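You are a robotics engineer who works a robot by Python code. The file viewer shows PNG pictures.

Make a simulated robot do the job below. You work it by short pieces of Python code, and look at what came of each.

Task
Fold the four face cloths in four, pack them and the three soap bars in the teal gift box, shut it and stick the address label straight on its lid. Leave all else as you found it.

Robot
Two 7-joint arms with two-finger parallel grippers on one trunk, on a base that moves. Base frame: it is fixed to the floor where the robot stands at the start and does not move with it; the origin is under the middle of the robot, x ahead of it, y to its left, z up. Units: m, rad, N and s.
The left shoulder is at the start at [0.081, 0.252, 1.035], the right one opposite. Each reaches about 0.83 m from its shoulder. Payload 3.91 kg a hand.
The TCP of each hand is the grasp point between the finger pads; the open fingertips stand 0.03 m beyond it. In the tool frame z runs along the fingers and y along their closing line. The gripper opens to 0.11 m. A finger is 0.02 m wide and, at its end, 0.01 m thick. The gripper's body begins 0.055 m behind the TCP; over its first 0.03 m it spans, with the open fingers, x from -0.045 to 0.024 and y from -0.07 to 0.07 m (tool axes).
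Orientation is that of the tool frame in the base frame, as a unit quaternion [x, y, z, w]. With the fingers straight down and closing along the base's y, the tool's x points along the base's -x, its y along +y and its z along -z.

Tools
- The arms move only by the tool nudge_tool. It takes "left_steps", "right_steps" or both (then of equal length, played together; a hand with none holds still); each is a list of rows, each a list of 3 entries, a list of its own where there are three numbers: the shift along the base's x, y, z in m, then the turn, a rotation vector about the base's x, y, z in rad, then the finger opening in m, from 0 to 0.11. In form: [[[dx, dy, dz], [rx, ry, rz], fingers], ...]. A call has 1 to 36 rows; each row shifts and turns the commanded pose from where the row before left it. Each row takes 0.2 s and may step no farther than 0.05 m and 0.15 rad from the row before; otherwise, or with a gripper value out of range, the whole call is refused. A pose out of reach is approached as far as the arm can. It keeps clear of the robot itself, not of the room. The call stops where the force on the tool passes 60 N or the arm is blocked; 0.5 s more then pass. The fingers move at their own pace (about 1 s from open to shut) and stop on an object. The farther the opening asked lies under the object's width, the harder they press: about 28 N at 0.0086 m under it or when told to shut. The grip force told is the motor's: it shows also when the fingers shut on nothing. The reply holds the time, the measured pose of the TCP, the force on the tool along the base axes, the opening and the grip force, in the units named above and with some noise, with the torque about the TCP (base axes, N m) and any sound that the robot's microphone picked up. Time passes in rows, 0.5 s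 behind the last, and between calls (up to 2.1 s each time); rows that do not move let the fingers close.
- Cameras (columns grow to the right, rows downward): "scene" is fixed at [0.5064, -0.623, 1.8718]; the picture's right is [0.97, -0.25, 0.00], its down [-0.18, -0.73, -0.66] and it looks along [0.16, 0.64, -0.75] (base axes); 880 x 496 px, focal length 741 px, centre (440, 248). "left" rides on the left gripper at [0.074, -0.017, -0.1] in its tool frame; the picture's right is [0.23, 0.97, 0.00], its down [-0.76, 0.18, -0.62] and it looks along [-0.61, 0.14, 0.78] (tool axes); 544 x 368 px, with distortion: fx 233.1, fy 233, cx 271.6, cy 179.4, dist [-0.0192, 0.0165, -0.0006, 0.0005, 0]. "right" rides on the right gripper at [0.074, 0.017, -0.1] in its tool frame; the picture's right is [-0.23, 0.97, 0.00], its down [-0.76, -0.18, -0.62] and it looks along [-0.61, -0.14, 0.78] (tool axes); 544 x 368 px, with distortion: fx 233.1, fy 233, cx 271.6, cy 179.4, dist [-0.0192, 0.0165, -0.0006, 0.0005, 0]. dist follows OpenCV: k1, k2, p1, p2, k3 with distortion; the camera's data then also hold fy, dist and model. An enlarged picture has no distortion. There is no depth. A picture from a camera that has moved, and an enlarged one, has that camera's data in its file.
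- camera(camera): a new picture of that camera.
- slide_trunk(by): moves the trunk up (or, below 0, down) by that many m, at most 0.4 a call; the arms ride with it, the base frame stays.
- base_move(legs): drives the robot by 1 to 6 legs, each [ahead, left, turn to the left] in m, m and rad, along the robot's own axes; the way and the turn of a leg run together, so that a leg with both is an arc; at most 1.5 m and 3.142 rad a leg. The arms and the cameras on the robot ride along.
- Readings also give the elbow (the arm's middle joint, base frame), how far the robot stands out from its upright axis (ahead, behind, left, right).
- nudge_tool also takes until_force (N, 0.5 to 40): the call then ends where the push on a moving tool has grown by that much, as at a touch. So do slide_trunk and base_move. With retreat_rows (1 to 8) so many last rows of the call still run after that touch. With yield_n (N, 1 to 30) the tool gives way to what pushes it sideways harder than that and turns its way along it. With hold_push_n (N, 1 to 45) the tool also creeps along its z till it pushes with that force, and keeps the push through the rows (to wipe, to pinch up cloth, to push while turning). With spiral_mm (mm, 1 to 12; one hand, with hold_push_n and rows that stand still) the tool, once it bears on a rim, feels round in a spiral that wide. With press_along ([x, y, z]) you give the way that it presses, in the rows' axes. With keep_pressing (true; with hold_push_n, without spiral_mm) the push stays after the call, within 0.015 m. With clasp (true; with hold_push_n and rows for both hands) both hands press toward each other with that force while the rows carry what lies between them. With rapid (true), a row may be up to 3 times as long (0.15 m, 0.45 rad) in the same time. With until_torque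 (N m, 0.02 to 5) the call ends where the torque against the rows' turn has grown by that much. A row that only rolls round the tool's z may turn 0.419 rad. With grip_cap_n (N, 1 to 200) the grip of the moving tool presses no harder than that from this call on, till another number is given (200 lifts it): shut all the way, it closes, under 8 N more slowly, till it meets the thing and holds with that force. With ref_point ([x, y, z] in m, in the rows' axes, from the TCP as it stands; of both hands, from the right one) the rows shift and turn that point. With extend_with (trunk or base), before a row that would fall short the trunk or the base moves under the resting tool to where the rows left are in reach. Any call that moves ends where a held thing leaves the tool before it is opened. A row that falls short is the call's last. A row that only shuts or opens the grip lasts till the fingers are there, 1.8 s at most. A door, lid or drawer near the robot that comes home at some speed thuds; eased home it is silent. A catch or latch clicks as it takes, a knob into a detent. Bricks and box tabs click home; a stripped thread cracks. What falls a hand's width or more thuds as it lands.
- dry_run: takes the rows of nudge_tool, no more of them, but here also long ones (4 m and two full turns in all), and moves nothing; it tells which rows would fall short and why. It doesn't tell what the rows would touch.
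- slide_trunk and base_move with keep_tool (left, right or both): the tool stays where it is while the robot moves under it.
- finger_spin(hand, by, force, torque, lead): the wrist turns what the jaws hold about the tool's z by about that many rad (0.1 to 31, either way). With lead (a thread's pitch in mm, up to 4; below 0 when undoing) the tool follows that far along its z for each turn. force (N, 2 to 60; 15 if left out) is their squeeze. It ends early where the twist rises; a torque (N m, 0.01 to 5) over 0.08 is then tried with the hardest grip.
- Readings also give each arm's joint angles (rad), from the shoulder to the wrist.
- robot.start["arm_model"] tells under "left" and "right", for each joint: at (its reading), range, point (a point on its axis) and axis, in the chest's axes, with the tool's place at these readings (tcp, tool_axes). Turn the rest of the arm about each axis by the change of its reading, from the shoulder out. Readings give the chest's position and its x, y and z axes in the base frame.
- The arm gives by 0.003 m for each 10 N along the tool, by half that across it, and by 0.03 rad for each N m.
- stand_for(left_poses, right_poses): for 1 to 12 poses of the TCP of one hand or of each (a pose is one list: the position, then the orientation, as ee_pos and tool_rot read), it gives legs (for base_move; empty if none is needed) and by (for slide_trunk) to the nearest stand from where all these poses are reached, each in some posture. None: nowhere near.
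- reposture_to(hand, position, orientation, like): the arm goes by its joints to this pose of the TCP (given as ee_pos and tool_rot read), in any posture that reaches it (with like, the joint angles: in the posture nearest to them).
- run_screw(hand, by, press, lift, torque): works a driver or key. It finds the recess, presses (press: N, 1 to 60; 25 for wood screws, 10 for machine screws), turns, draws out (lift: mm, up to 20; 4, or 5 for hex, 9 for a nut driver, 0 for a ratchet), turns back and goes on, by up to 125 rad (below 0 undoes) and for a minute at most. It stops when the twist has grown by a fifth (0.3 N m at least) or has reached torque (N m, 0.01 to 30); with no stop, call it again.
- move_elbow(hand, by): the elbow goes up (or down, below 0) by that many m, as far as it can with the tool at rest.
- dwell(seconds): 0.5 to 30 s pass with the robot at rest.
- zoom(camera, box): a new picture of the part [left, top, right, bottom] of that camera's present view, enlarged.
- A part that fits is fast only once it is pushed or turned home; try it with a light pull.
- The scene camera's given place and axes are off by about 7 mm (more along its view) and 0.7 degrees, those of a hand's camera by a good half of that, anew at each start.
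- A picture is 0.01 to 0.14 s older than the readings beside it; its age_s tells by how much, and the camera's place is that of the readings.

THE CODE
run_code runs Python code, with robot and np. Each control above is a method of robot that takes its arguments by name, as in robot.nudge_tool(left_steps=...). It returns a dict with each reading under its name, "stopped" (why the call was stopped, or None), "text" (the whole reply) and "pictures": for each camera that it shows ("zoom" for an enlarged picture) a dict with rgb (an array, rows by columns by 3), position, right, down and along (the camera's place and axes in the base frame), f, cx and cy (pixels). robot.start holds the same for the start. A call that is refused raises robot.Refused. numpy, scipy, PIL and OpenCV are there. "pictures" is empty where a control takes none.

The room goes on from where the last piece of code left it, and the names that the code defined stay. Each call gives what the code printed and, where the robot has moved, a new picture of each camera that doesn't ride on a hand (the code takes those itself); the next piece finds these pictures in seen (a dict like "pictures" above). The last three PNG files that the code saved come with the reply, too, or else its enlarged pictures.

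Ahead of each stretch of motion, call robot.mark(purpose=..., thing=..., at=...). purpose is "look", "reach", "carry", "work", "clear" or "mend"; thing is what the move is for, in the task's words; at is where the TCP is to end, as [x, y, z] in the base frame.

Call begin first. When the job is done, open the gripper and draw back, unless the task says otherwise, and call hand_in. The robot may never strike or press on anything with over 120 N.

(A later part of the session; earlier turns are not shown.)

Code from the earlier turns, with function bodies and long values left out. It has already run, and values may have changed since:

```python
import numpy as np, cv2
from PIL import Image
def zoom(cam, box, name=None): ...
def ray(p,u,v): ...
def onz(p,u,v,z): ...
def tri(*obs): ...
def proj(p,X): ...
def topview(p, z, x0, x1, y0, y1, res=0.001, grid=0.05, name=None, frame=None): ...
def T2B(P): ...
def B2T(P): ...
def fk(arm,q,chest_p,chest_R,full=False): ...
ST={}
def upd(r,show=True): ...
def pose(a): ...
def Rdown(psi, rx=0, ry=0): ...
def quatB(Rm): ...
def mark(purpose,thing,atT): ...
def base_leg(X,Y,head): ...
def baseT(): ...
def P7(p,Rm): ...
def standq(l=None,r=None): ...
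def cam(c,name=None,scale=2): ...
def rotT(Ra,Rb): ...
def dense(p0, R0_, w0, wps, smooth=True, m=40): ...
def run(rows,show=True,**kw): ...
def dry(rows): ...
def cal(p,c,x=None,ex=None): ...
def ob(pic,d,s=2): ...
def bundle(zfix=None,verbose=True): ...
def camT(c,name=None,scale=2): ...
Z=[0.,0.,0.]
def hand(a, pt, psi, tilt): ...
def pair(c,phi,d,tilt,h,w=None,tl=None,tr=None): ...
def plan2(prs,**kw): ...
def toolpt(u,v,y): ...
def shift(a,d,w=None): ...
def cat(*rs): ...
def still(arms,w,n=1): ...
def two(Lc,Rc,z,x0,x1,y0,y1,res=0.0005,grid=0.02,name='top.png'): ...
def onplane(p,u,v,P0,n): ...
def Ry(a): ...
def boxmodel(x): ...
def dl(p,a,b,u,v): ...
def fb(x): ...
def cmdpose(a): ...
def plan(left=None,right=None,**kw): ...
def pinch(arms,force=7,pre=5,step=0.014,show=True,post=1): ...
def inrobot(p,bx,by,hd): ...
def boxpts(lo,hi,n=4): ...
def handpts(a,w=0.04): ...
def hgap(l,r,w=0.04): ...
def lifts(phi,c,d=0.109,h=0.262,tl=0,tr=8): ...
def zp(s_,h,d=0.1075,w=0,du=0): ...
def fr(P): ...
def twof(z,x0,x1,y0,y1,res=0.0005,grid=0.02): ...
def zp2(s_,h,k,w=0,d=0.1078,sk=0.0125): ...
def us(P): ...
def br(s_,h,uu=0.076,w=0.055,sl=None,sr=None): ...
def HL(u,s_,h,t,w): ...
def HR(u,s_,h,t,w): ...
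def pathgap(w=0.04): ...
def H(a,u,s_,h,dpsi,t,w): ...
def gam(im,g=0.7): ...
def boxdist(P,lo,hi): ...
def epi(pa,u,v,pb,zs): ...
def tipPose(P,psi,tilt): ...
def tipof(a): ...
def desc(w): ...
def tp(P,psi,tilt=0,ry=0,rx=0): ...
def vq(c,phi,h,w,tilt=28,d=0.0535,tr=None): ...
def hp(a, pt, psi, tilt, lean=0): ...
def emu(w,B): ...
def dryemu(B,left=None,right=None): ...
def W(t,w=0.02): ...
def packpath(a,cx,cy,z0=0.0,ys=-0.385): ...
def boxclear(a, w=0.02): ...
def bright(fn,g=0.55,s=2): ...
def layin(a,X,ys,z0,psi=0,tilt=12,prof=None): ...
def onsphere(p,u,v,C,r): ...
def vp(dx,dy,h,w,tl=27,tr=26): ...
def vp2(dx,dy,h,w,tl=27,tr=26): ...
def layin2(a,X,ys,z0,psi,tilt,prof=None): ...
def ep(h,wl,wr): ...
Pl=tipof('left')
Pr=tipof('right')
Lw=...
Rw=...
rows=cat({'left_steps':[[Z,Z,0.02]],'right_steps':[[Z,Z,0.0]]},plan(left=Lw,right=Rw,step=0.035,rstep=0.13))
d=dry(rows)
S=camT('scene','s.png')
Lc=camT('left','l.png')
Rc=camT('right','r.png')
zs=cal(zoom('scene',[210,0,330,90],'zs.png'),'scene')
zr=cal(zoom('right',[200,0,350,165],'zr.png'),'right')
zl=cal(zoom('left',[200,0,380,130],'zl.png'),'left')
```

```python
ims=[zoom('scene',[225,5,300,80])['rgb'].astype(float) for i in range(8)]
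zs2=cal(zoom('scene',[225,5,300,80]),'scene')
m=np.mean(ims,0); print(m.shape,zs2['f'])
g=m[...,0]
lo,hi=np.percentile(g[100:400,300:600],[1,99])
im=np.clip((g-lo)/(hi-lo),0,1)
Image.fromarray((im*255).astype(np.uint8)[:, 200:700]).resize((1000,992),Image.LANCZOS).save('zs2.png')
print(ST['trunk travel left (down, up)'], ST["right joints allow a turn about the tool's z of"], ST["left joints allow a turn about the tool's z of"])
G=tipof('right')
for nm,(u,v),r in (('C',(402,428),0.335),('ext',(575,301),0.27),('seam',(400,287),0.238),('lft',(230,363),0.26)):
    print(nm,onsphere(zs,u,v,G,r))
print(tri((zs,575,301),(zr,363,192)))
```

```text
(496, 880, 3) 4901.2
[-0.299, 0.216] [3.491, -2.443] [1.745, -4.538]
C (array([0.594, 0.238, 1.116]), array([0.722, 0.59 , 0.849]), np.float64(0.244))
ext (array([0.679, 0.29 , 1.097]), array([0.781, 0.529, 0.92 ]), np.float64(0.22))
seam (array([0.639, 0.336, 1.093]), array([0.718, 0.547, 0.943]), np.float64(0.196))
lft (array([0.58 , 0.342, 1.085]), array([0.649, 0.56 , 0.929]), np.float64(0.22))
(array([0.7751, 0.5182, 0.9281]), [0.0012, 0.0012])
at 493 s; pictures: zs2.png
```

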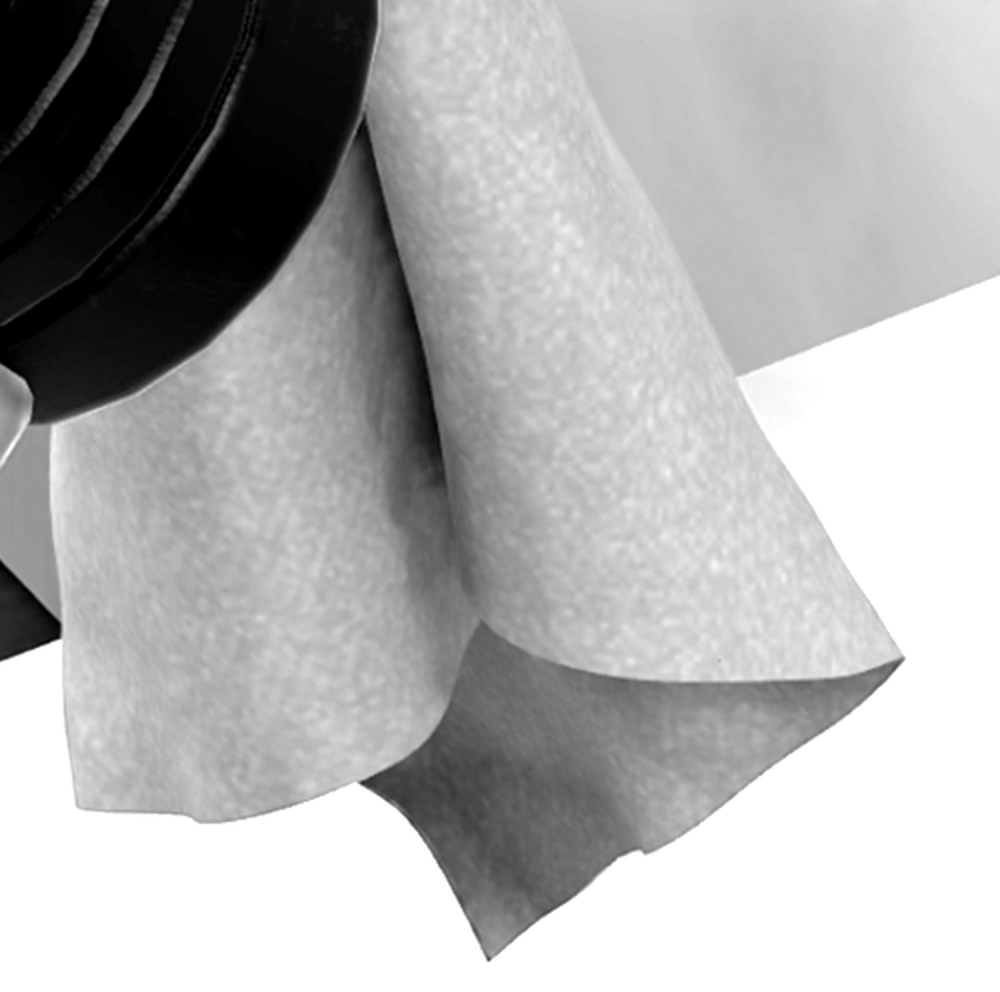

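```python
from PIL import ImageDraw
def epi(src,uv,dsts,ts,names):
    o,d=ray(src,*uv); out=[]
    for p in dsts:
        im=Image.fromarray(np.clip((p['rgb']/255.)**0.55*255,0,255).astype(np.uint8)).resize((p['rgb'].shape[1]*2,p['rgb'].shape[0]*2),Image.LANCZOS); dr=ImageDraw.Draw(im)
        for t in ts:
            P=o+d*(t-o[1])/d[1]; q=proj(p,P)[0]*2
            dr.ellipse([q[0]-3,q[1]-3,q[0]+3,q[1]+3],fill=(0,255,0)); dr.text((q[0]+5,q[1]),'%.2f'%t,fill=(255,255,0))
        out.append(im)
    for im,n in zip(out,names): im.save(n)
    for t in ts:
        P=o+d*(t-o[1])/d[1]; print(round(t,3),P,round(np.linalg.norm(P-G),3))
zr=cal(zoom('right',[170,0,380,180]),'right'); zl=cal(zoom('left',[190,0,400,140]),'left')
epi(zs,(230,363),[zr,zl],np.arange(0.47,0.62,0.02),['e1.png','e2.png'])
```

```text
0.47 [0.6205 0.47   0.9932] 0.221
0.49 [0.6268 0.49   0.9789] 0.226
0.51 [0.6332 0.51   0.9646] 0.232
0.53 [0.6396 0.53   0.9503] 0.242
0.55 [0.6459 0.55   0.936 ] 0.253
0.57 [0.6523 0.57   0.9217] 0.267
0.59 [0.6587 0.59   0.9073] 0.282
0.61 [0.6651 0.61   0.893 ] 0.298
at 493 s; pictures: e1.png, e2.png
```

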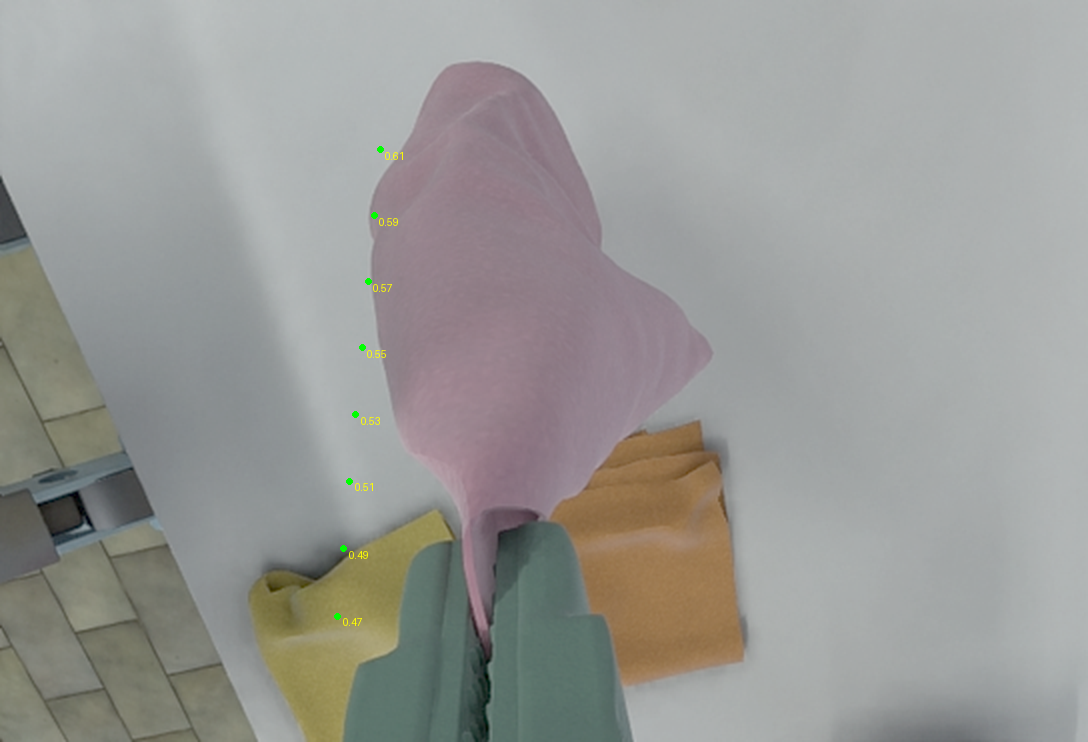

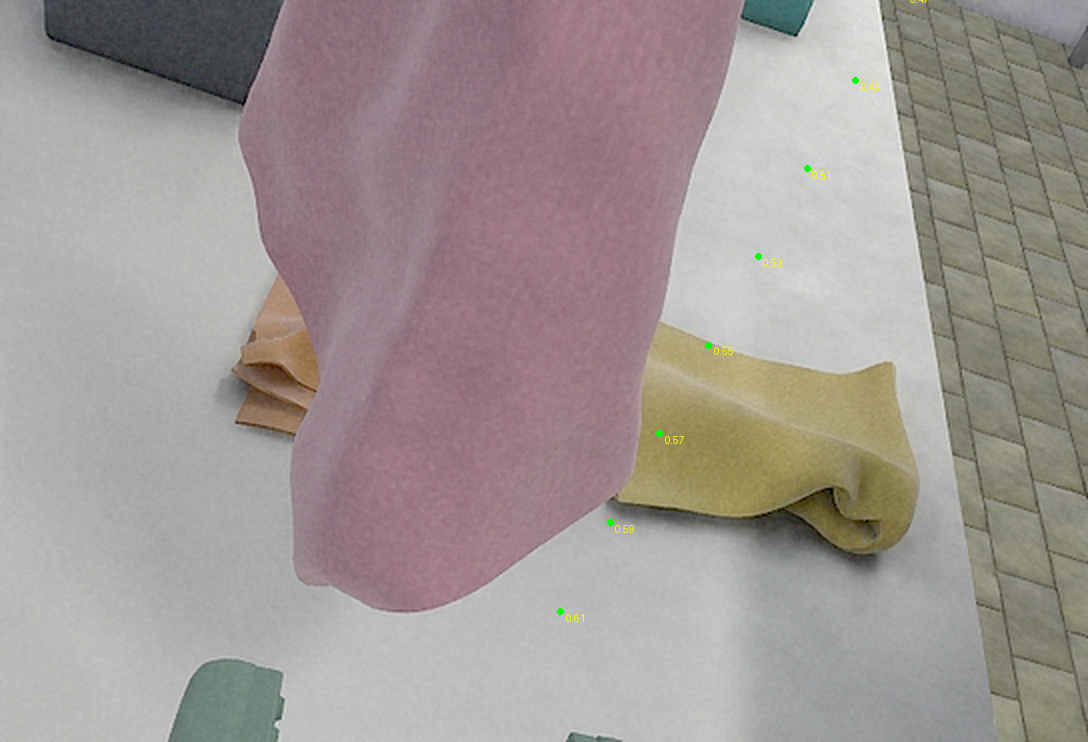

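```python
rows=plan(left=[W(tp((0.72,0.735,0.975),268,73),0.045),W(tp((0.76,0.665,0.968),257,74),0.052)],
          right=[W(tp((0.725,0.535,1.18),155,6),0.0),W(tp((0.73,0.53,1.18),190,6),0.0)],step=0.03,rstep=0.11)
d=dry(rows); print(pathgap(0.05))
if 'every row' in d['text']:
    mark('reach','pink face cloth',tp((0.76,0.665,0.968),257,74)[0])
    run(rows)
    S=camT('scene'); Lc=camT('left','l.png'); Rc=camT('right','r.png')
    zs=cal(zoom('scene',[210,0,330,90],'zs.png'),'scene'); bright('zs.png',0.55,1)
```

```text
DRY 17 rows: every row is in reach
[0.273 0.275 0.273 0.27  0.267 0.265 0.262 0.26  0.257 0.255 0.253 0.252
 0.249 0.244 0.237 0.228 0.216 0.211]
t=496.7 stopped=None
 l T=[0.7667 0.6934 0.9757] z=[-0.22 -0.94 -0.27] x=[-0.06 -0.27  0.96] w=0.0521 g=0.1 F=[ 0.8  0.  -0.7] elb=[0.54 1.02 1.07] q=[ 2.31  0.87 -1.83  1.49 -0.13  1.18 -1.61]
 r T=[0.732  0.5304 1.2097] z=[-0.08  0.   -1.  ] x=[-0.98 -0.17  0.08] w=0.0019 g=28.1 F=[-0.2 -0.3 -0.2] elb=[0.54 0.35 1.26] q=[ 2.96 -0.13 -1.93  0.64 -0.67  2.01 -2.51]
 | left joints allow a turn about the tool's z of: [1.745, -4.887] | right joints allow a turn about the tool's z of: [0.0, 0.0]
at 498 s; pictures: scene, l.png, r.png, zs.png
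```

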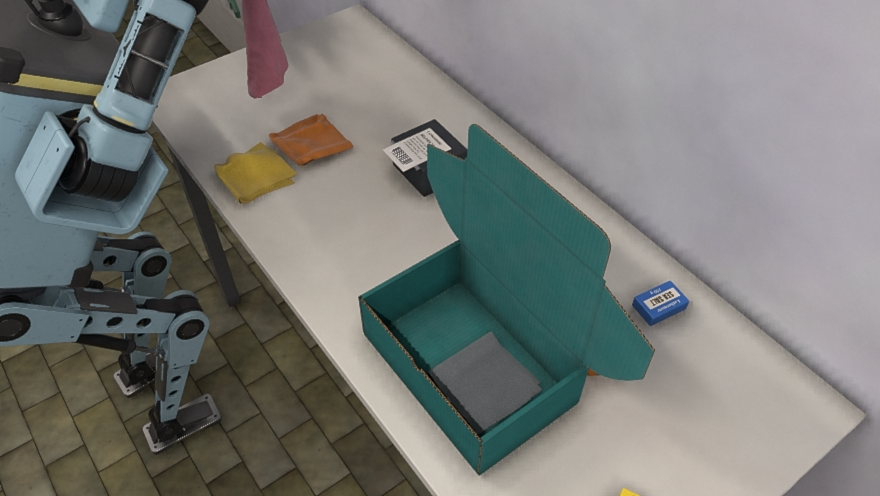

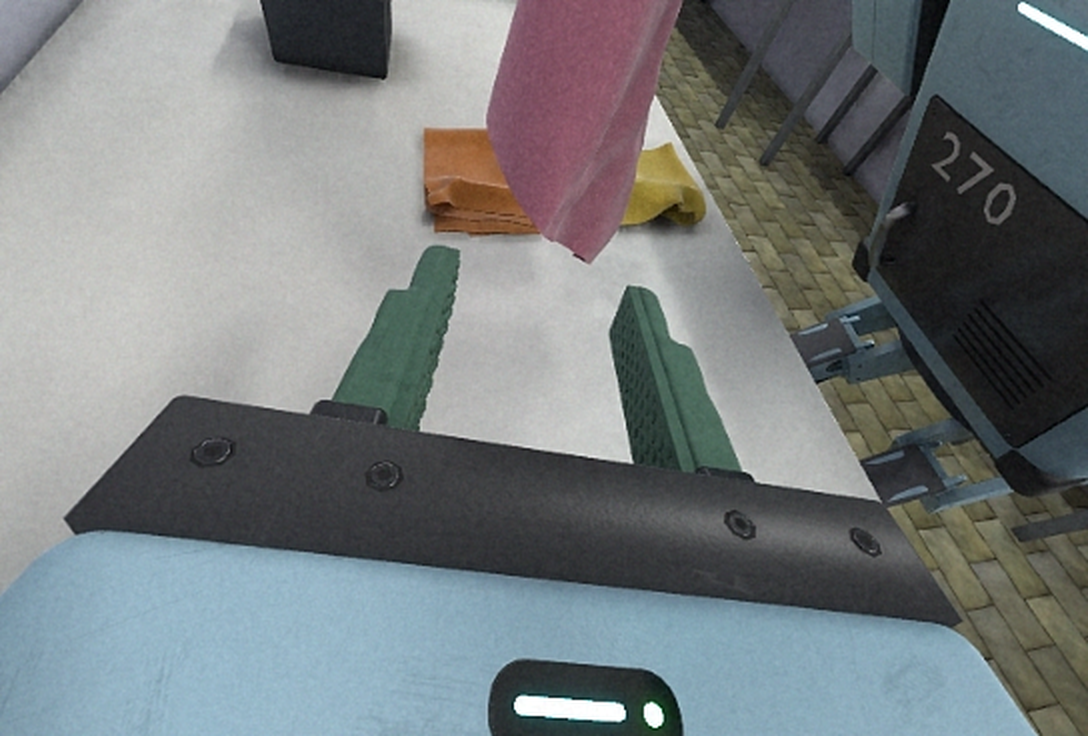

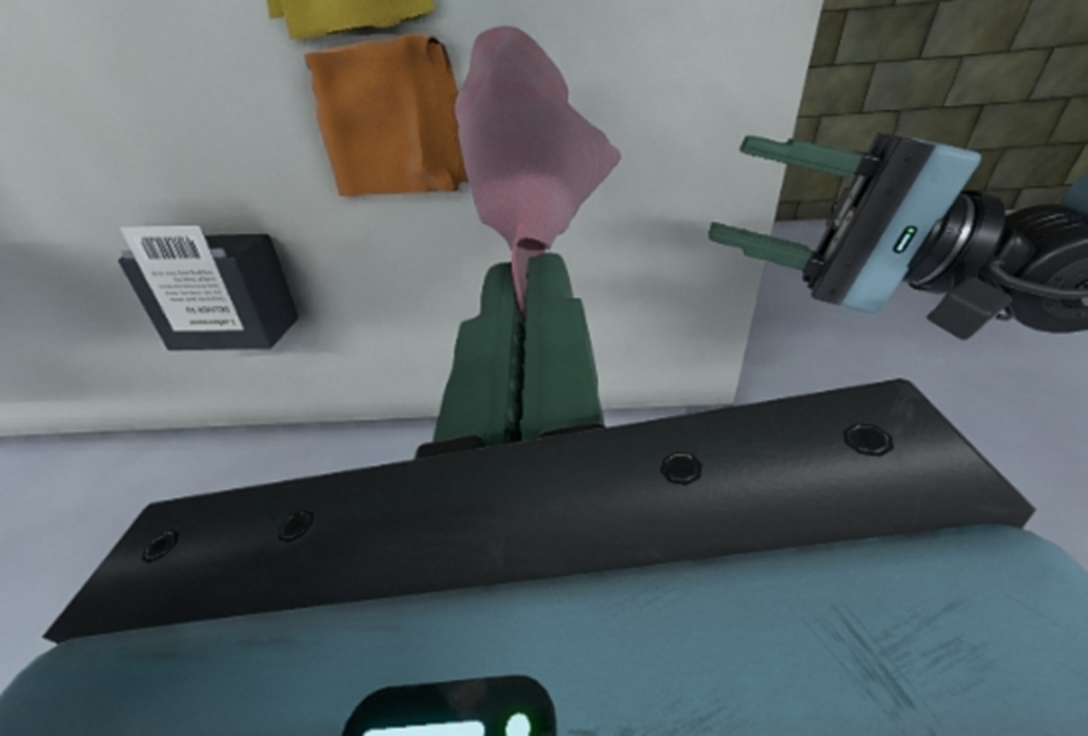

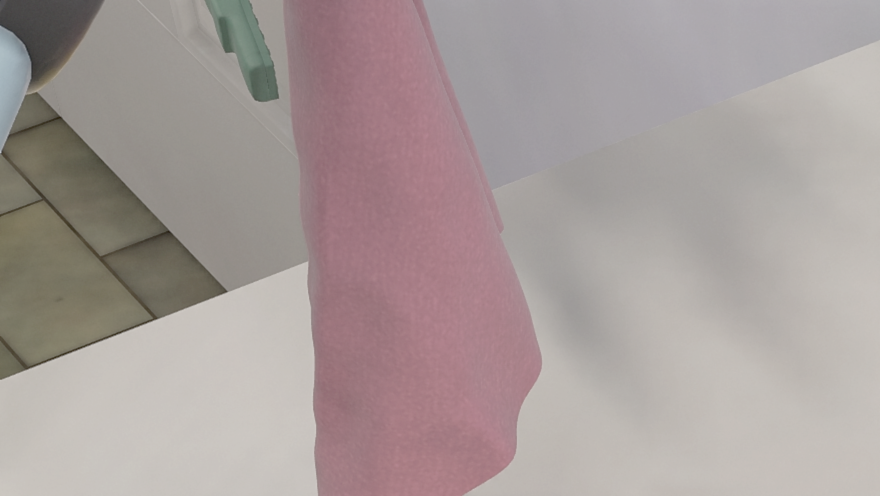

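```python
zl=cal(zoom('left',[190,0,400,142],'zl.png'),'left'); bright('zl.png',0.6,2)
zr=cal(zoom('right',[200,0,410,142],'zr.png'),'right'); bright('zr.png',0.6,2)
```

```text
at 499 s; pictures: zl.png, zr.png
```

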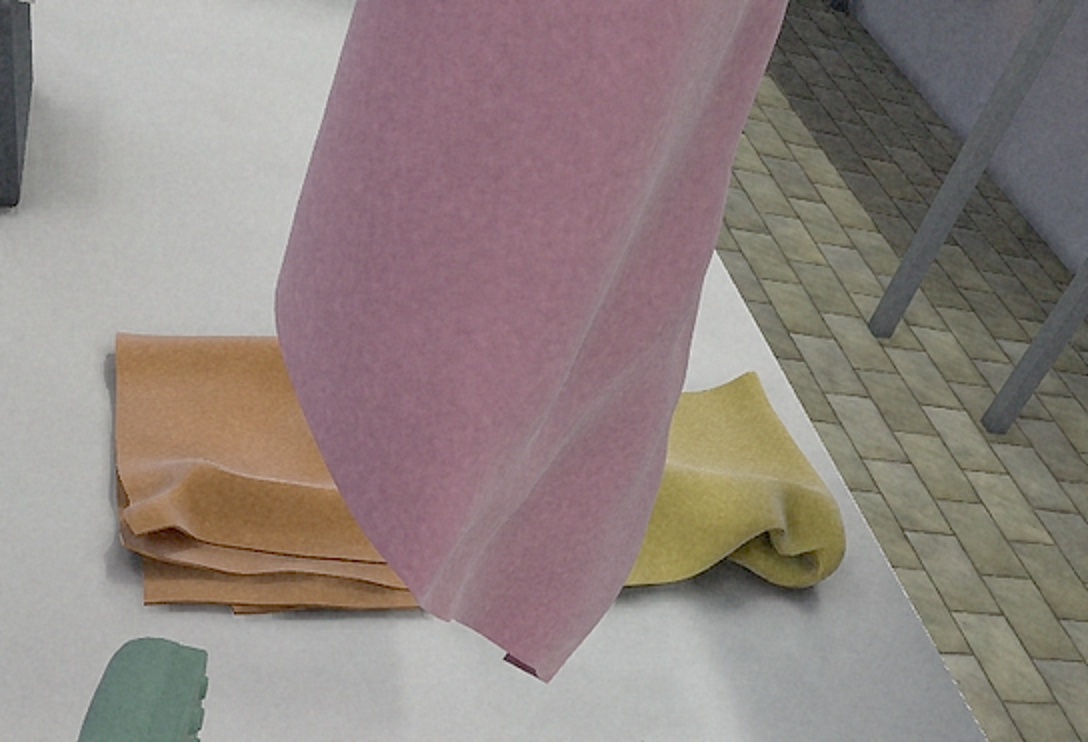

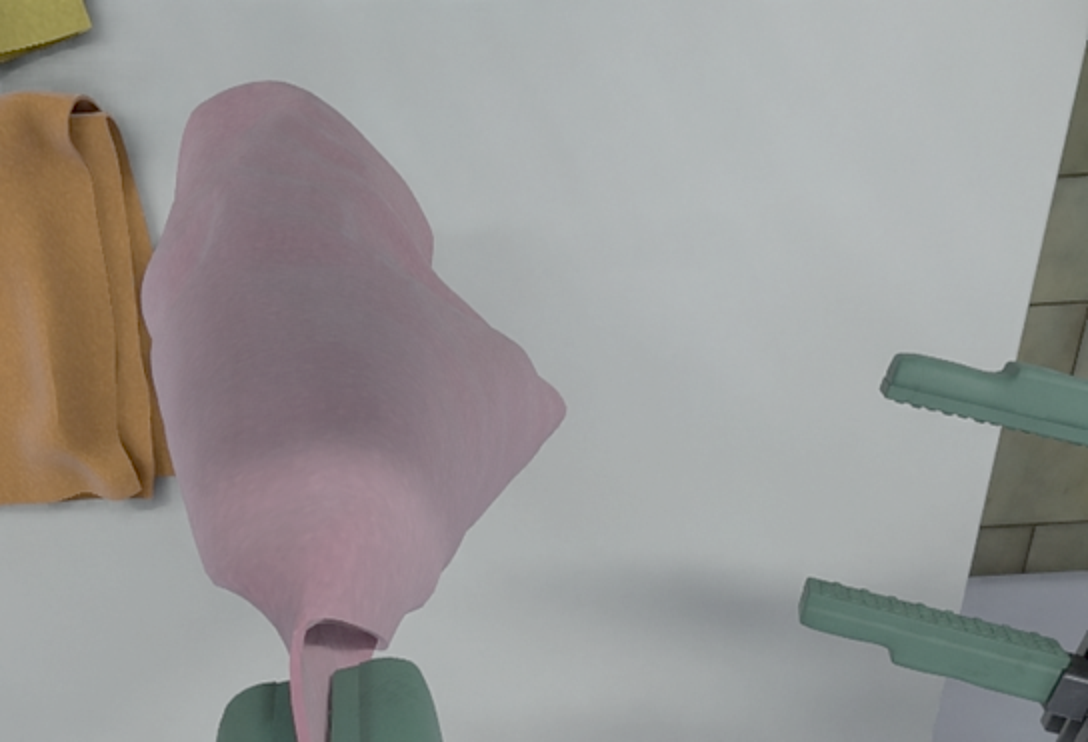

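```python
G=tipof('right'); print(G)
M1,e=tri((zl,440/2,618/2),(zr,565/2,408/2)); print('M1',M1,e,np.linalg.norm(M1-G))
M2,e=tri((zl,548/2,683/2),(zr,520/2,345/2)); print('M2',M2,e,np.linalg.norm(M2-G),np.linalg.norm(M2-M1))
for r in (0.32,0.335,0.345):
    c=onsphere(zl,504/2,659/2,G,r); print('C',r,c,np.linalg.norm(c[1]-M2),np.linalg.norm(c[1]-M1))
print('lobe',onsphere(zl,277/2,310/2,G,0.24))
print('fingers',tri((zl,205/2,652/2),(zr,808/2,580/2)), tipof('left'))
```

```text
[0.7297 0.5304 1.1798]
M1 [0.7373 0.5929 0.9315] [0.0041, 0.0041] 0.25615221778445774
M2 [0.7158 0.5853 0.9141] [0.0118, 0.0118] 0.2716477684948295 0.028684633451103458
C 0.32 (array([0.829, 0.831, 1.135]), array([0.688, 0.529, 0.863]), np.float64(0.237)) 0.08093810021845124 0.10585348347215778
C 0.335 (array([0.836, 0.847, 1.149]), array([0.681, 0.513, 0.849]), np.float64(0.237)) 0.10330901920461577 0.1279005034125451
C 0.345 (array([0.841, 0.856, 1.157]), array([0.676, 0.504, 0.84 ]), np.float64(0.237)) 0.11696383739486407 0.14153279765680588
lobe (array([0.791, 0.725, 1.053]), array([0.758, 0.515, 0.942]), np.float64(0.208))
fingers (array([0.7826, 0.656 , 0.9751]), [0.001, 0.001]) [0.7602 0.6653 0.9675]
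at 499 s; pictures: none, as the robot has not moved
```

```python
g=tp((0.7305,0.566,0.946),255,74)
rows=plan(left=[W(tp((0.744,0.615,0.957),255,74),0.048),W(g,0.046)],step=0.025)
d=dry(rows)
if 'every row' in d['text']:
    mark('reach','pink face cloth',g[0]); run(rows)
    Lc=camT('left','l.png'); zr=cal(zoom('right',[200,0,410,142],'zr.png'),'right'); bright('zr.png',0.6,2)
```

```text
DRY 6 rows: every row is in reach
t=500.5 stopped=None
 l T=[0.7379 0.5941 0.9546] z=[-0.25 -0.93 -0.28] x=[-0.07 -0.27  0.96] w=0.0462 g=0.0 F=[ 0.9  0.1 -0.3] elb=[0.57 0.98 1.06] q=[ 2.29  0.74 -1.84  1.63 -0.13  0.92 -1.6 ]
 r T=[0.7322 0.5304 1.2097] z=[-0.08  0.   -1.  ] x=[-0.98 -0.18  0.08] w=0.0019 g=28.6 F=[ 0.2 -0.4  0. ] elb=[0.54 0.35 1.26] q=[ 2.96 -0.13 -1.94  0.64 -0.66  2.   -2.52]
 | left joints allow a turn about the tool's z of: [1.92, -5.061]
at 501 s; pictures: scene, l.png, zr.png
```

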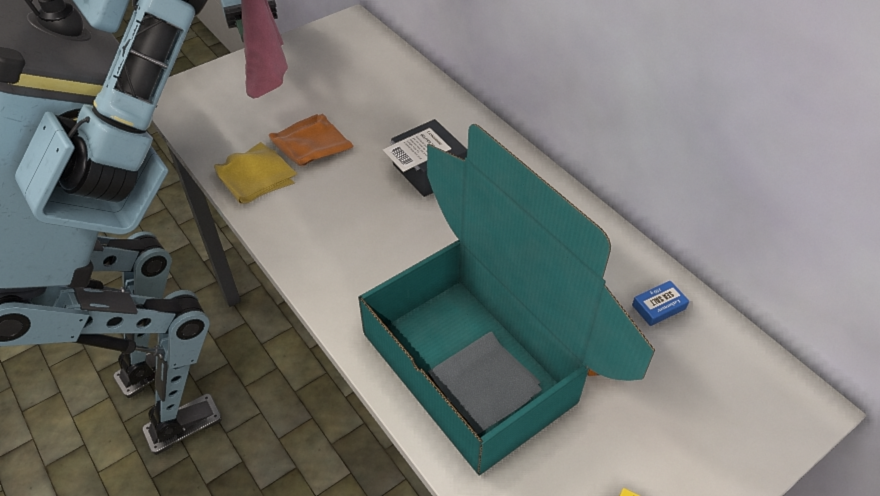

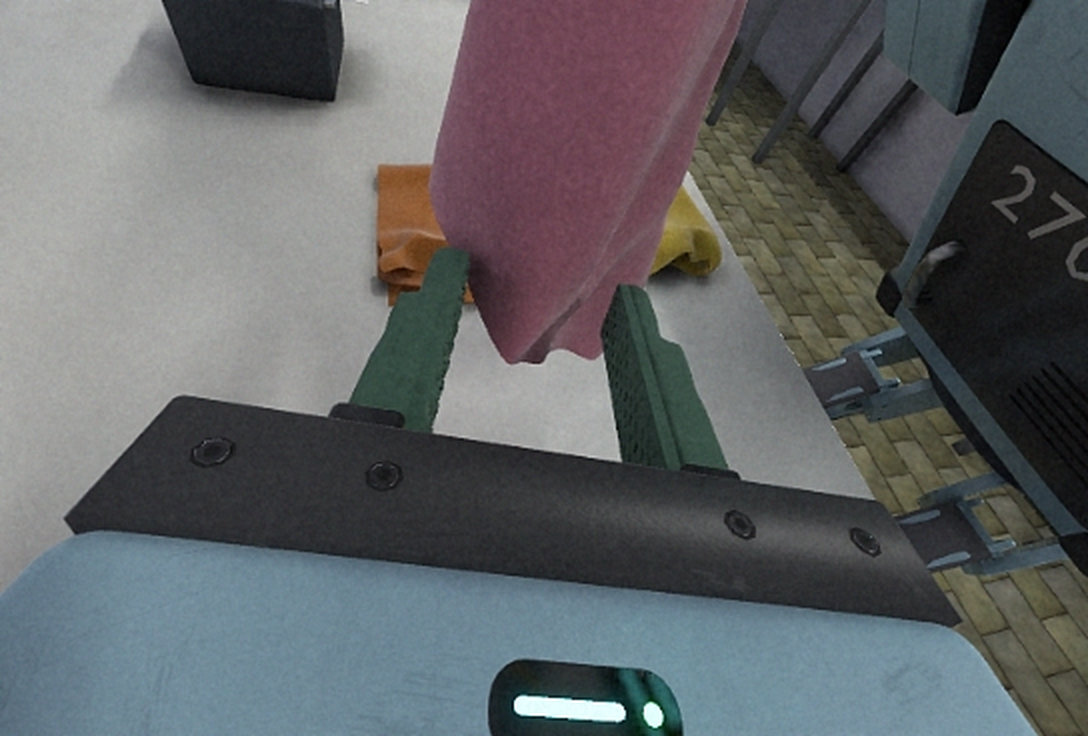

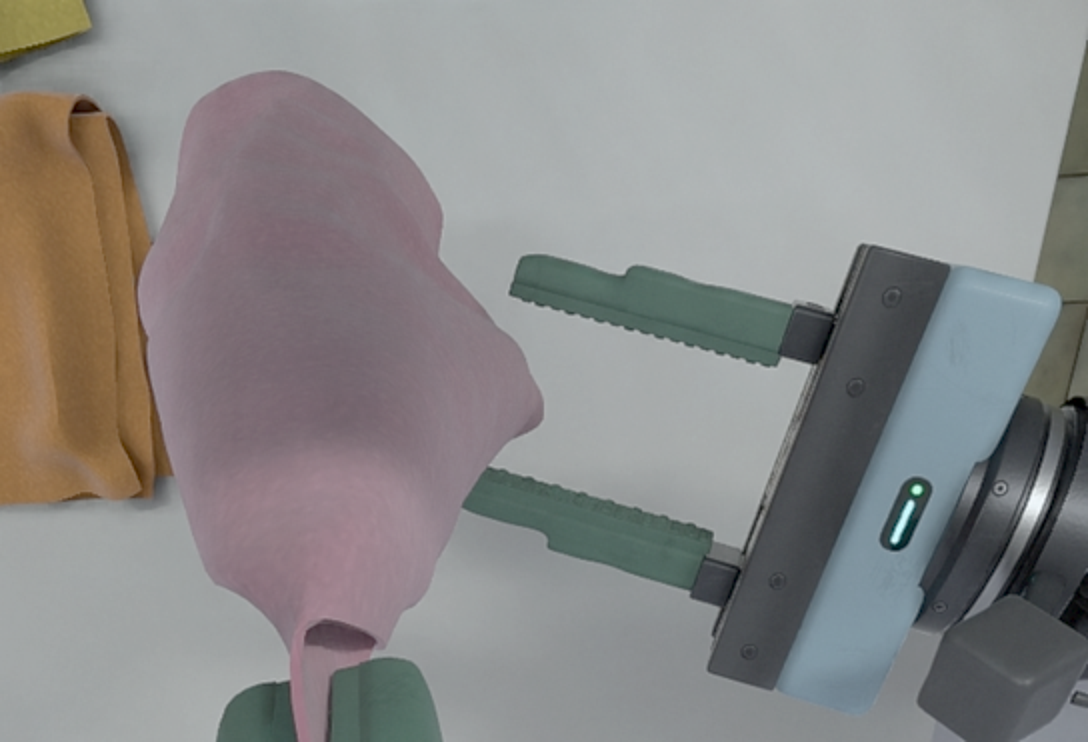

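```python
p,Rm=pose('left'); zdir=Rm[:,2]; lat=Rm[:,1]
print(lat)
st=lambda d,w:[[float(x) for x in T2B(d)],Z,w]
side=np.array([0.97,-0.25,0])*0.0012
rows={'left_steps':[st(zdir*0.004+side,0.038),st(zdir*0.004+side,0.026),st(zdir*0.002,0.012),[Z,Z,0.0],[Z,Z,0.0]]}
mark('work','pink face cloth',p+zdir*0.01); run(rows)
Lc=camT('left','l.png'); zr=cal(zoom('right',[200,0,410,142],'zr.png'),'right'); bright('zr.png',0.6,2)
```

```text
[-0.9668  0.2554 -0.0003]
t=507.2 stopped=None
 l T=[0.7377 0.584  0.9515] z=[-0.25 -0.93 -0.28] x=[-0.07 -0.27  0.96] w=0.0030 g=4.1 F=[ 1.1 -0.1 -0.4] elb=[0.57 0.98 1.06] q=[ 2.28  0.71 -1.84  1.63 -0.13  0.91 -1.6 ]
 r T=[0.7322 0.5303 1.2096] z=[-0.08  0.   -1.  ] x=[-0.98 -0.18  0.08] w=0.0019 g=28.0 F=[ 0.2 -0.3 -0.2] elb=[0.54 0.35 1.26] q=[ 2.96 -0.13 -1.94  0.64 -0.66  2.   -2.52]
 | left joints allow a turn about the tool's z of: [1.92, -5.061]
at 507 s; pictures: scene, l.png, zr.png
```

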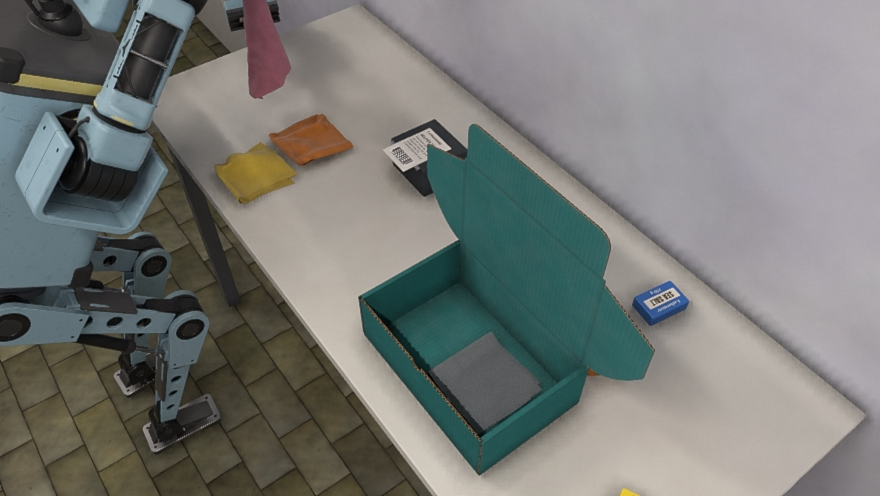

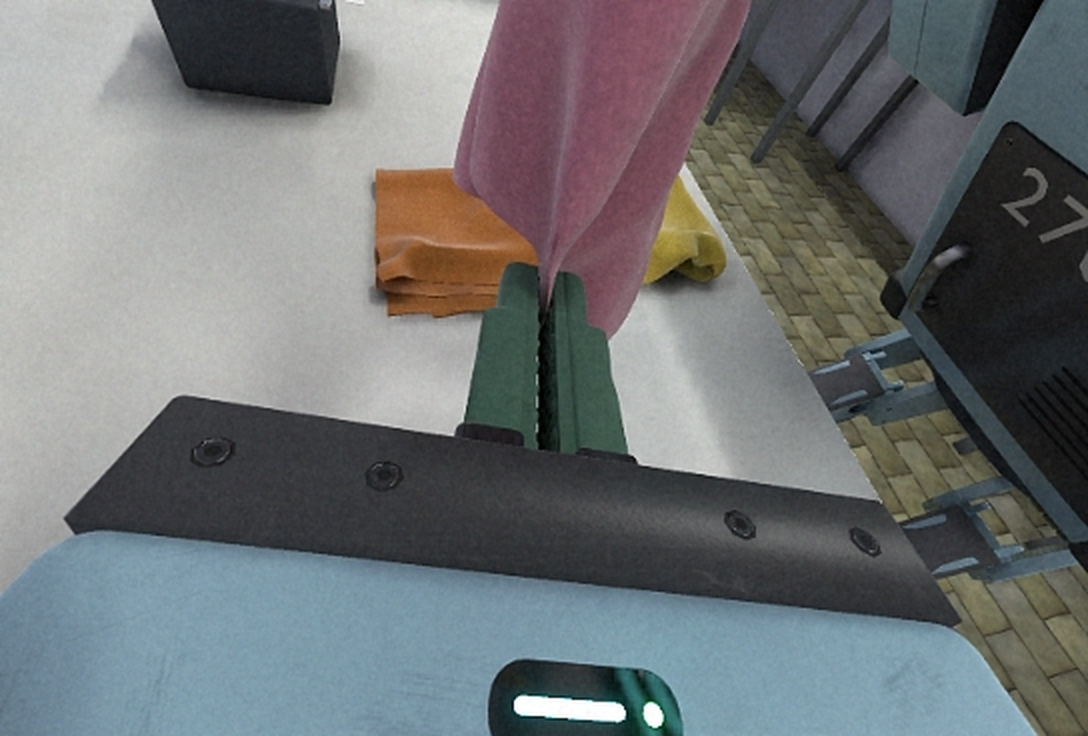

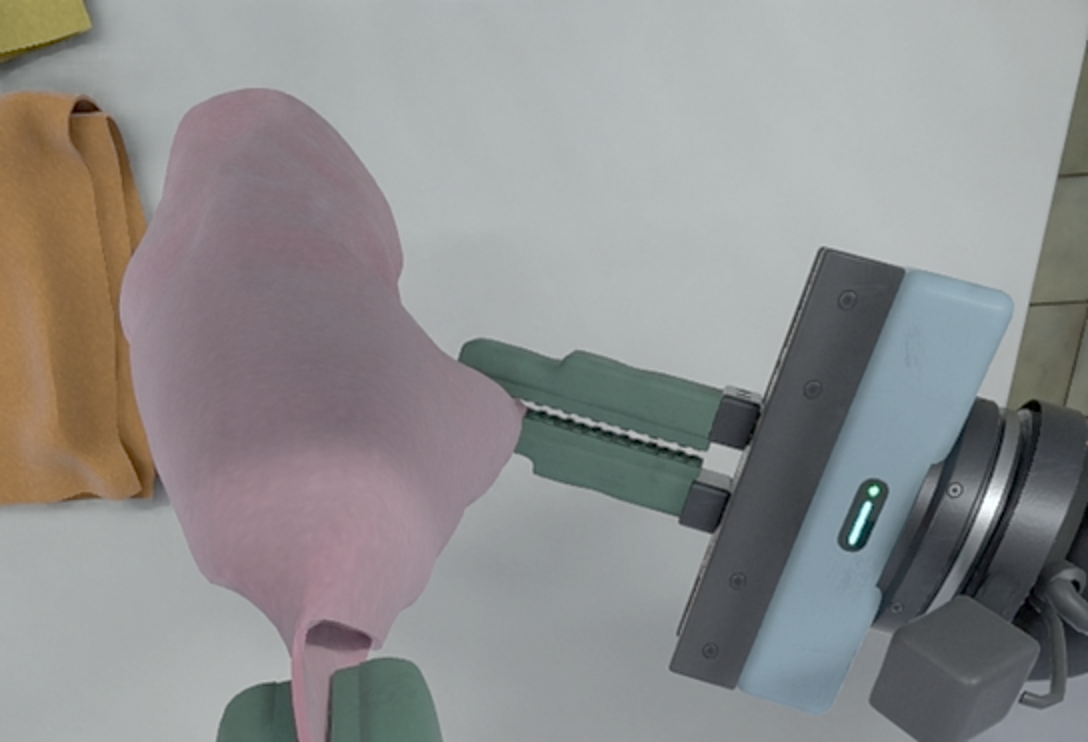

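```python
def AM(R,phi,el,dist,psiR,tR,tL,ryR=0,ryL=0):
    u=np.array([np.cos(np.radians(phi))*np.cos(np.radians(el)),np.sin(np.radians(phi))*np.cos(np.radians(el)),np.sin(np.radians(el))])
    L=np.array(R)+dist*u
    return W(tp(L,phi+180,tL,ryL),0.0),W(tp(R,psiR,tR,ryR),0.0)
prs=[AM((0.722,0.505,1.175),80,-62,0.232,165,8,58),AM((0.70,0.475,1.135),89,-32,0.232,128,14,35),AM((0.678,0.458,1.085),96,-9,0.234,104,20,15),AM((0.668,0.455,1.055),98,0,0.236,98,22,8)]
rows=plan2(prs,step=0.035,rstep=0.12); d=dry(rows); print(pathgap(0.0))
tr=plan.tr; print(np.round([np.linalg.norm((tr['left'][0][i]+tr['left'][1][i]@[0,0,0.03])-(tr['right'][0][i]+tr['right'][1][i]@[0,0,0.03])) for i in range(len(tr['left'][0]))],3))
if 'every row' in d['text']:
    mark('mend','pink face cloth',prs[-1][0][0]); run(rows)
    Lc=camT('left','l.png'); Rc=camT('right','r.png'); zs=cal(zoom('scene',[150,0,380,130],'zs.png'),'scene'); bright('zs.png',0.55,1)
```

```text
DRY 15 rows: every row is in reach
[0.149 0.15  0.154 0.158 0.163 0.158 0.153 0.15  0.15  0.152 0.15  0.14
 0.132 0.125 0.113 0.106]
[0.238 0.236 0.233 0.232 0.232 0.232 0.233 0.233 0.233 0.233 0.232 0.231
 0.231 0.233 0.235 0.236]
t=510.7 stopped=None
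 l T=[0.6347 0.6933 1.0853] z=[ 0.03 -0.13 -0.99] x=[ 0.14 -0.98  0.14] w=0.0030 g=4.4 F=[0.4 0.1 0.1] elb=[0.51 0.99 1.2 ] q=[ 2.83  0.77 -1.63  1.96 -0.94  1.62 -0.19]
 r T=[0.6708 0.444  1.082 ] z=[-0.07  0.4  -0.91] x=[-0.12  0.91  0.41] w=0.0019 g=27.4 F=[ 0.1 -0.3  0. ] elb=[0.54 0.1  1.19] q=[ 2.75  0.64 -1.66  1.78 -0.82  1.38 -0.56]
 | left joints allow a turn about the tool's z of: [2.967, -3.142] | right joints allow a turn about the tool's z of: [3.665, -2.618]
at 512 s; pictures: scene, l.png, r.png, zs.png
```

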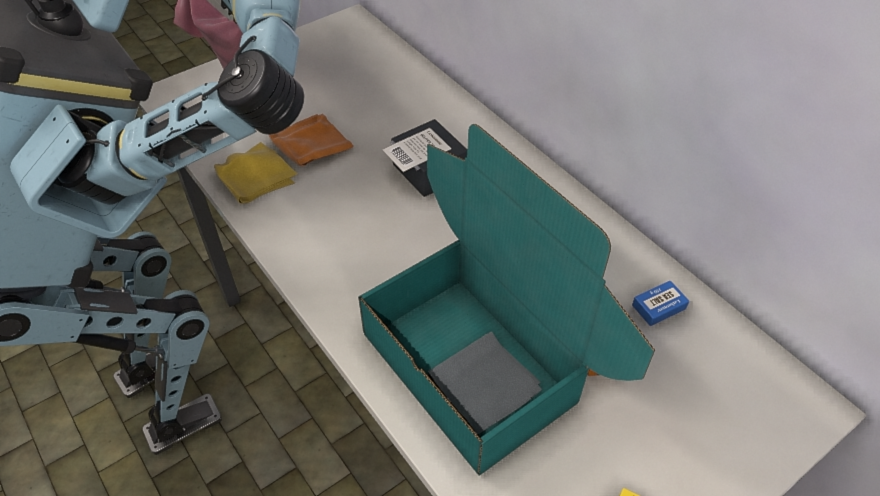

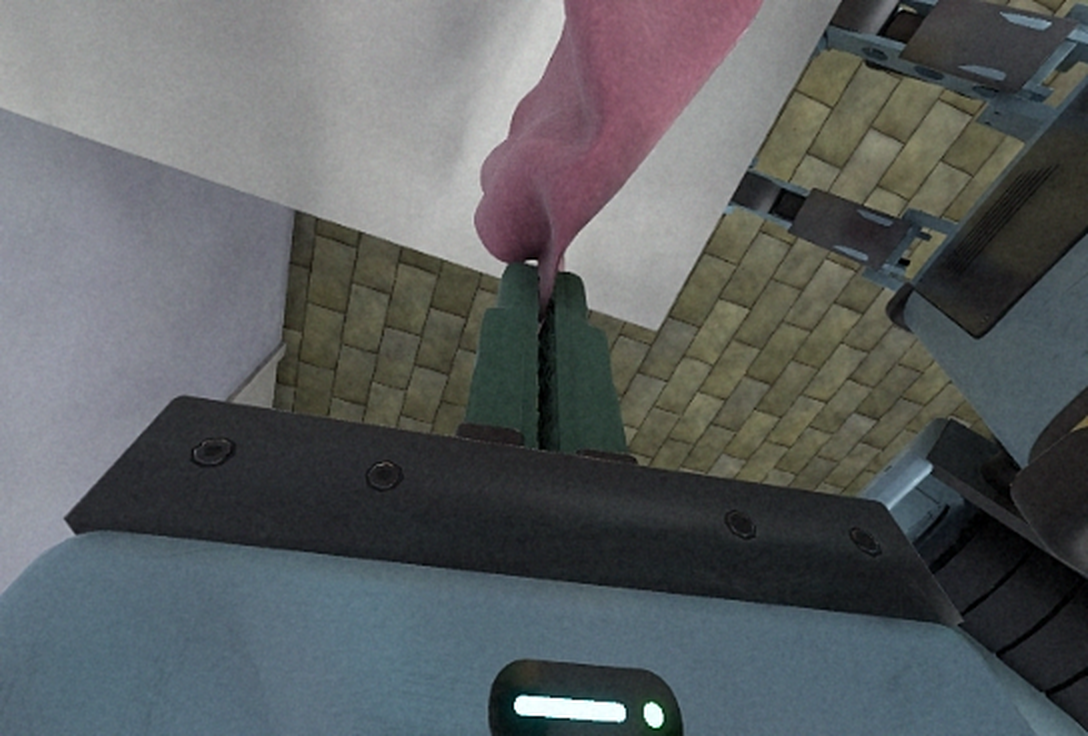

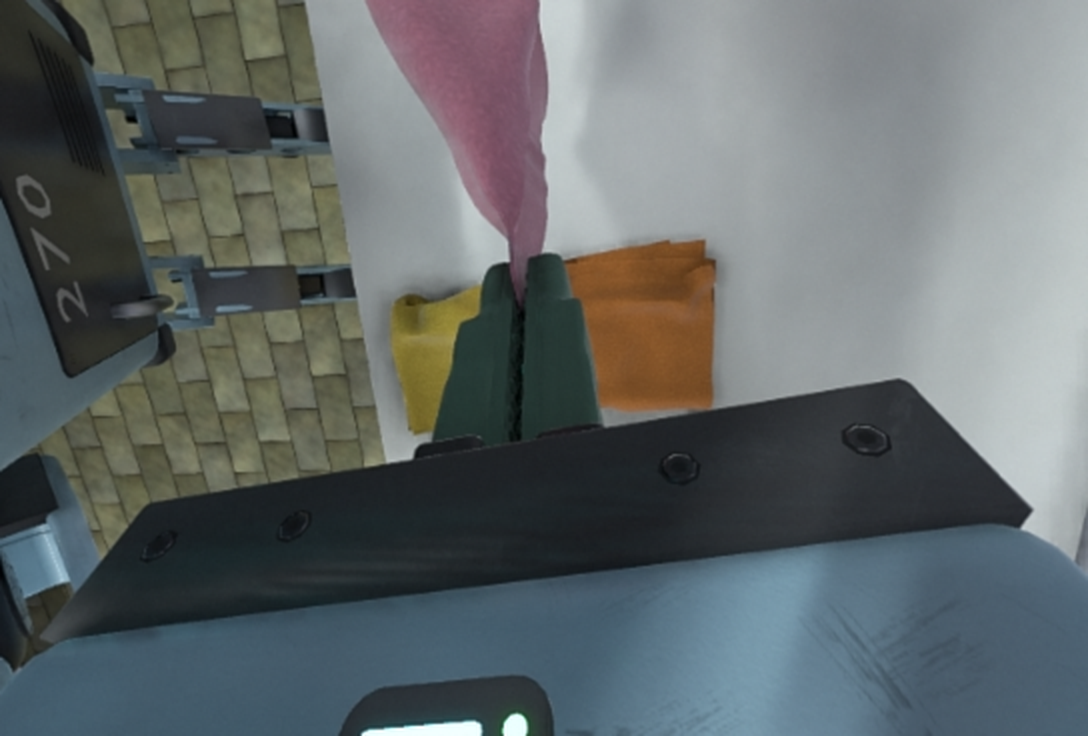

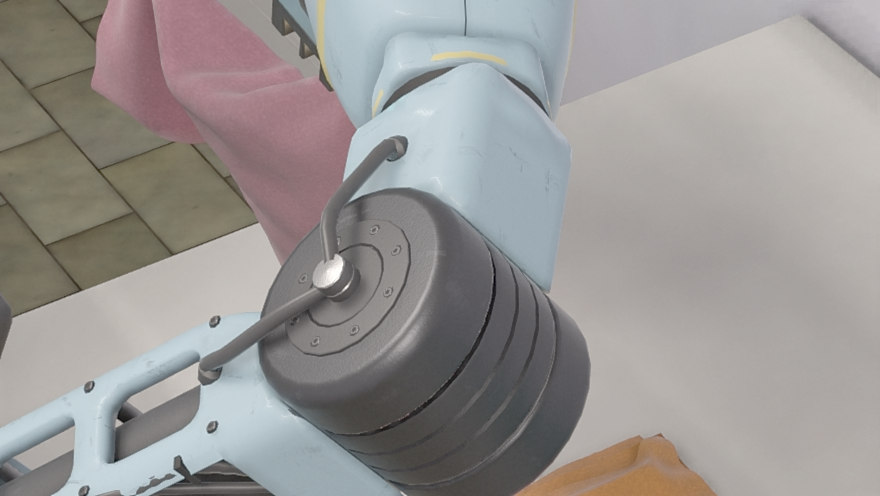

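```python
S=camT('scene')
pts={'D':(0.655,0.545,0.85),'N':(0.662,0.492,0.96),'C':(0.63,0.75,0.96),'B':(0.65,0.64,0.96)}
for k,v in pts.items(): print(k,proj(S,v)[0],proj(Lc,v)[0]*2,proj(Rc,v)[0]*2)
zl=cal(zoom('left',[200,0,410,142],'zl.png'),'left'); bright('zl.png',0.6,2)
zr=cal(zoom('right',[160,0,370,160],'zr.png'),'right'); bright('zr.png',0.6,2)
print(np.linalg.norm(tipof('left')-tipof('right')))
```

```text
D [245.0255  98.2522] [589.7156 -91.1742] [538.1845 124.2829]
N [249.1342  67.0143] [ 701.1873 -554.0671] [535.2409 191.02  ]
C [182.9057  15.4988] [503.1214 327.4553] [ 367.7114 -745.0468]
B [212.6328  35.4833] [540.1496 103.2911] [ 481.0305 -189.1416]
0.23556033976455626
at 512 s; pictures: zl.png, zr.png
```

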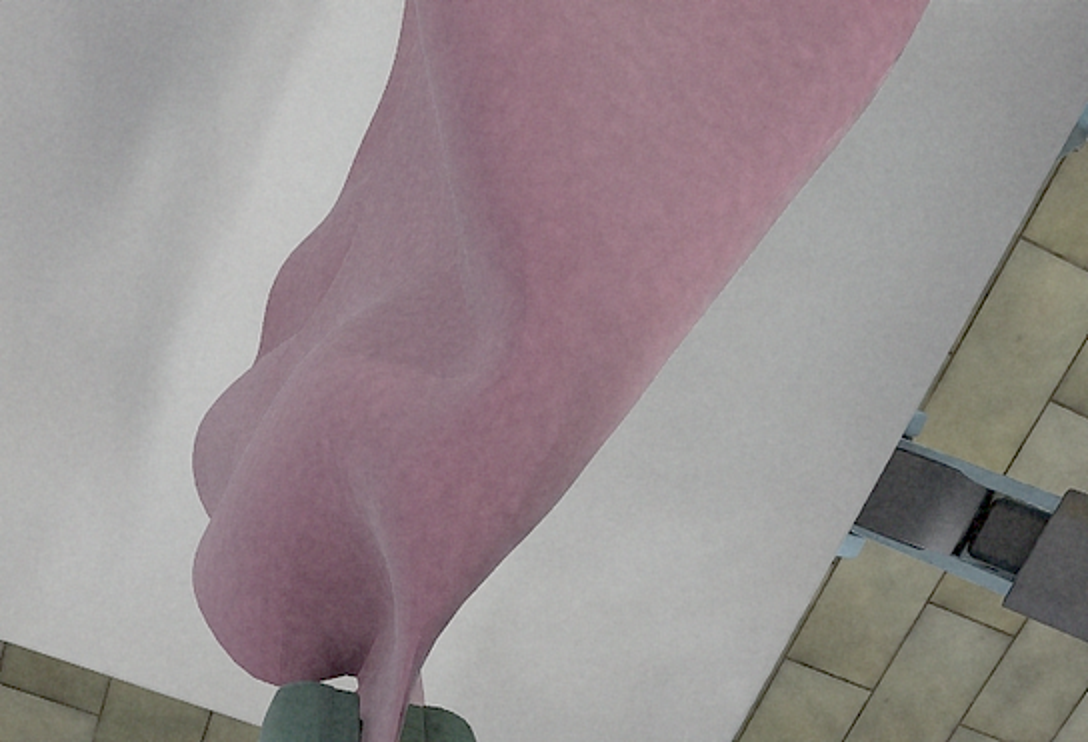

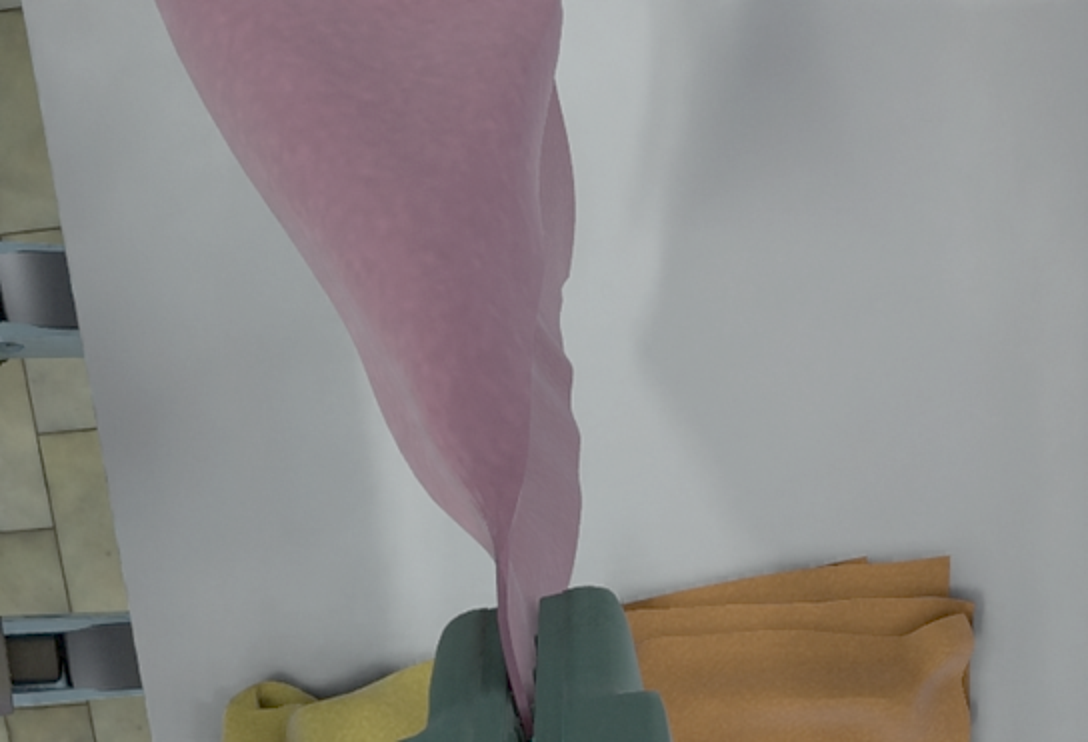

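```python
R0=np.array([0.668,0.455]); u=np.array([np.cos(np.radians(8)),np.sin(np.radians(8))]); v=np.array([-u[1],u[0]])
prof=[(0.006,0.224,0.226,0),(0.03,0.2,0.205,-1),(0.075,0.16,0.172,-2),(0.14,0.095,0.128,-4),(0.195,0.042,0.092,-7),(0.222,0.02,0.076,-9),(0.232,0.014,0.07,-10)]
prs=[]
for s,hr,hl,ry in prof:
    R=R0+s*u; hor=np.sqrt(0.243**2-(hl-hr)**2); L=R+hor*v-u*0.012*(s/0.232)
    prs.append((W(tp((*L,0.8+hl),278-14*s/0.232,8,ry*0.5),0.0),W(tp((*R,0.8+hr),98,22,ry),0.0)))
rows=plan2(prs,step=0.03); d=dry(rows); print(pathgap(0.0)); print(prs[-1][0][0],prs[-1][1][0])
if 'every row' in d['text']:
    mark('mend','pink face cloth',prs[-1][1][0]); run(rows,grip_cap_n=28)
    Lc=camT('left','l.png'); Rc=camT('right','r.png')
```

```text
DRY 13 rows: every row is in reach
[0.111 0.113 0.113 0.112 0.112 0.111 0.111 0.111 0.111 0.111 0.111 0.112
 0.112 0.112]
[0.8508 0.7239 0.8996] [0.8945 0.4762 0.8417]
t=515.3 stopped=None
 l T=[0.8509 0.7235 0.8991] z=[ 0.06 -0.14 -0.99] x=[-0.12 -0.98  0.13] w=0.0030 g=4.5 F=[-0.  -0.3 -0.1] elb=[0.6  0.94 1.08] q=[ 2.31  0.58 -1.66  1.34 -1.39  1.44 -0.92]
 r T=[0.8941 0.4763 0.8416] z=[ 0.11  0.37 -0.92] x=[-0.19  0.92  0.34] w=0.0019 g=27.7 F=[-0.1 -0.6  0.1] elb=[0.63 0.22 1.05] q=[ 2.22  0.26 -1.77  1.03 -1.2   1.12 -1.07]
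 | left joints allow a turn about the tool's z of: [2.094, -4.014] | right joints allow a turn about the tool's z of: [4.363, -1.92]
at 515 s; pictures: scene, l.png, r.png
```

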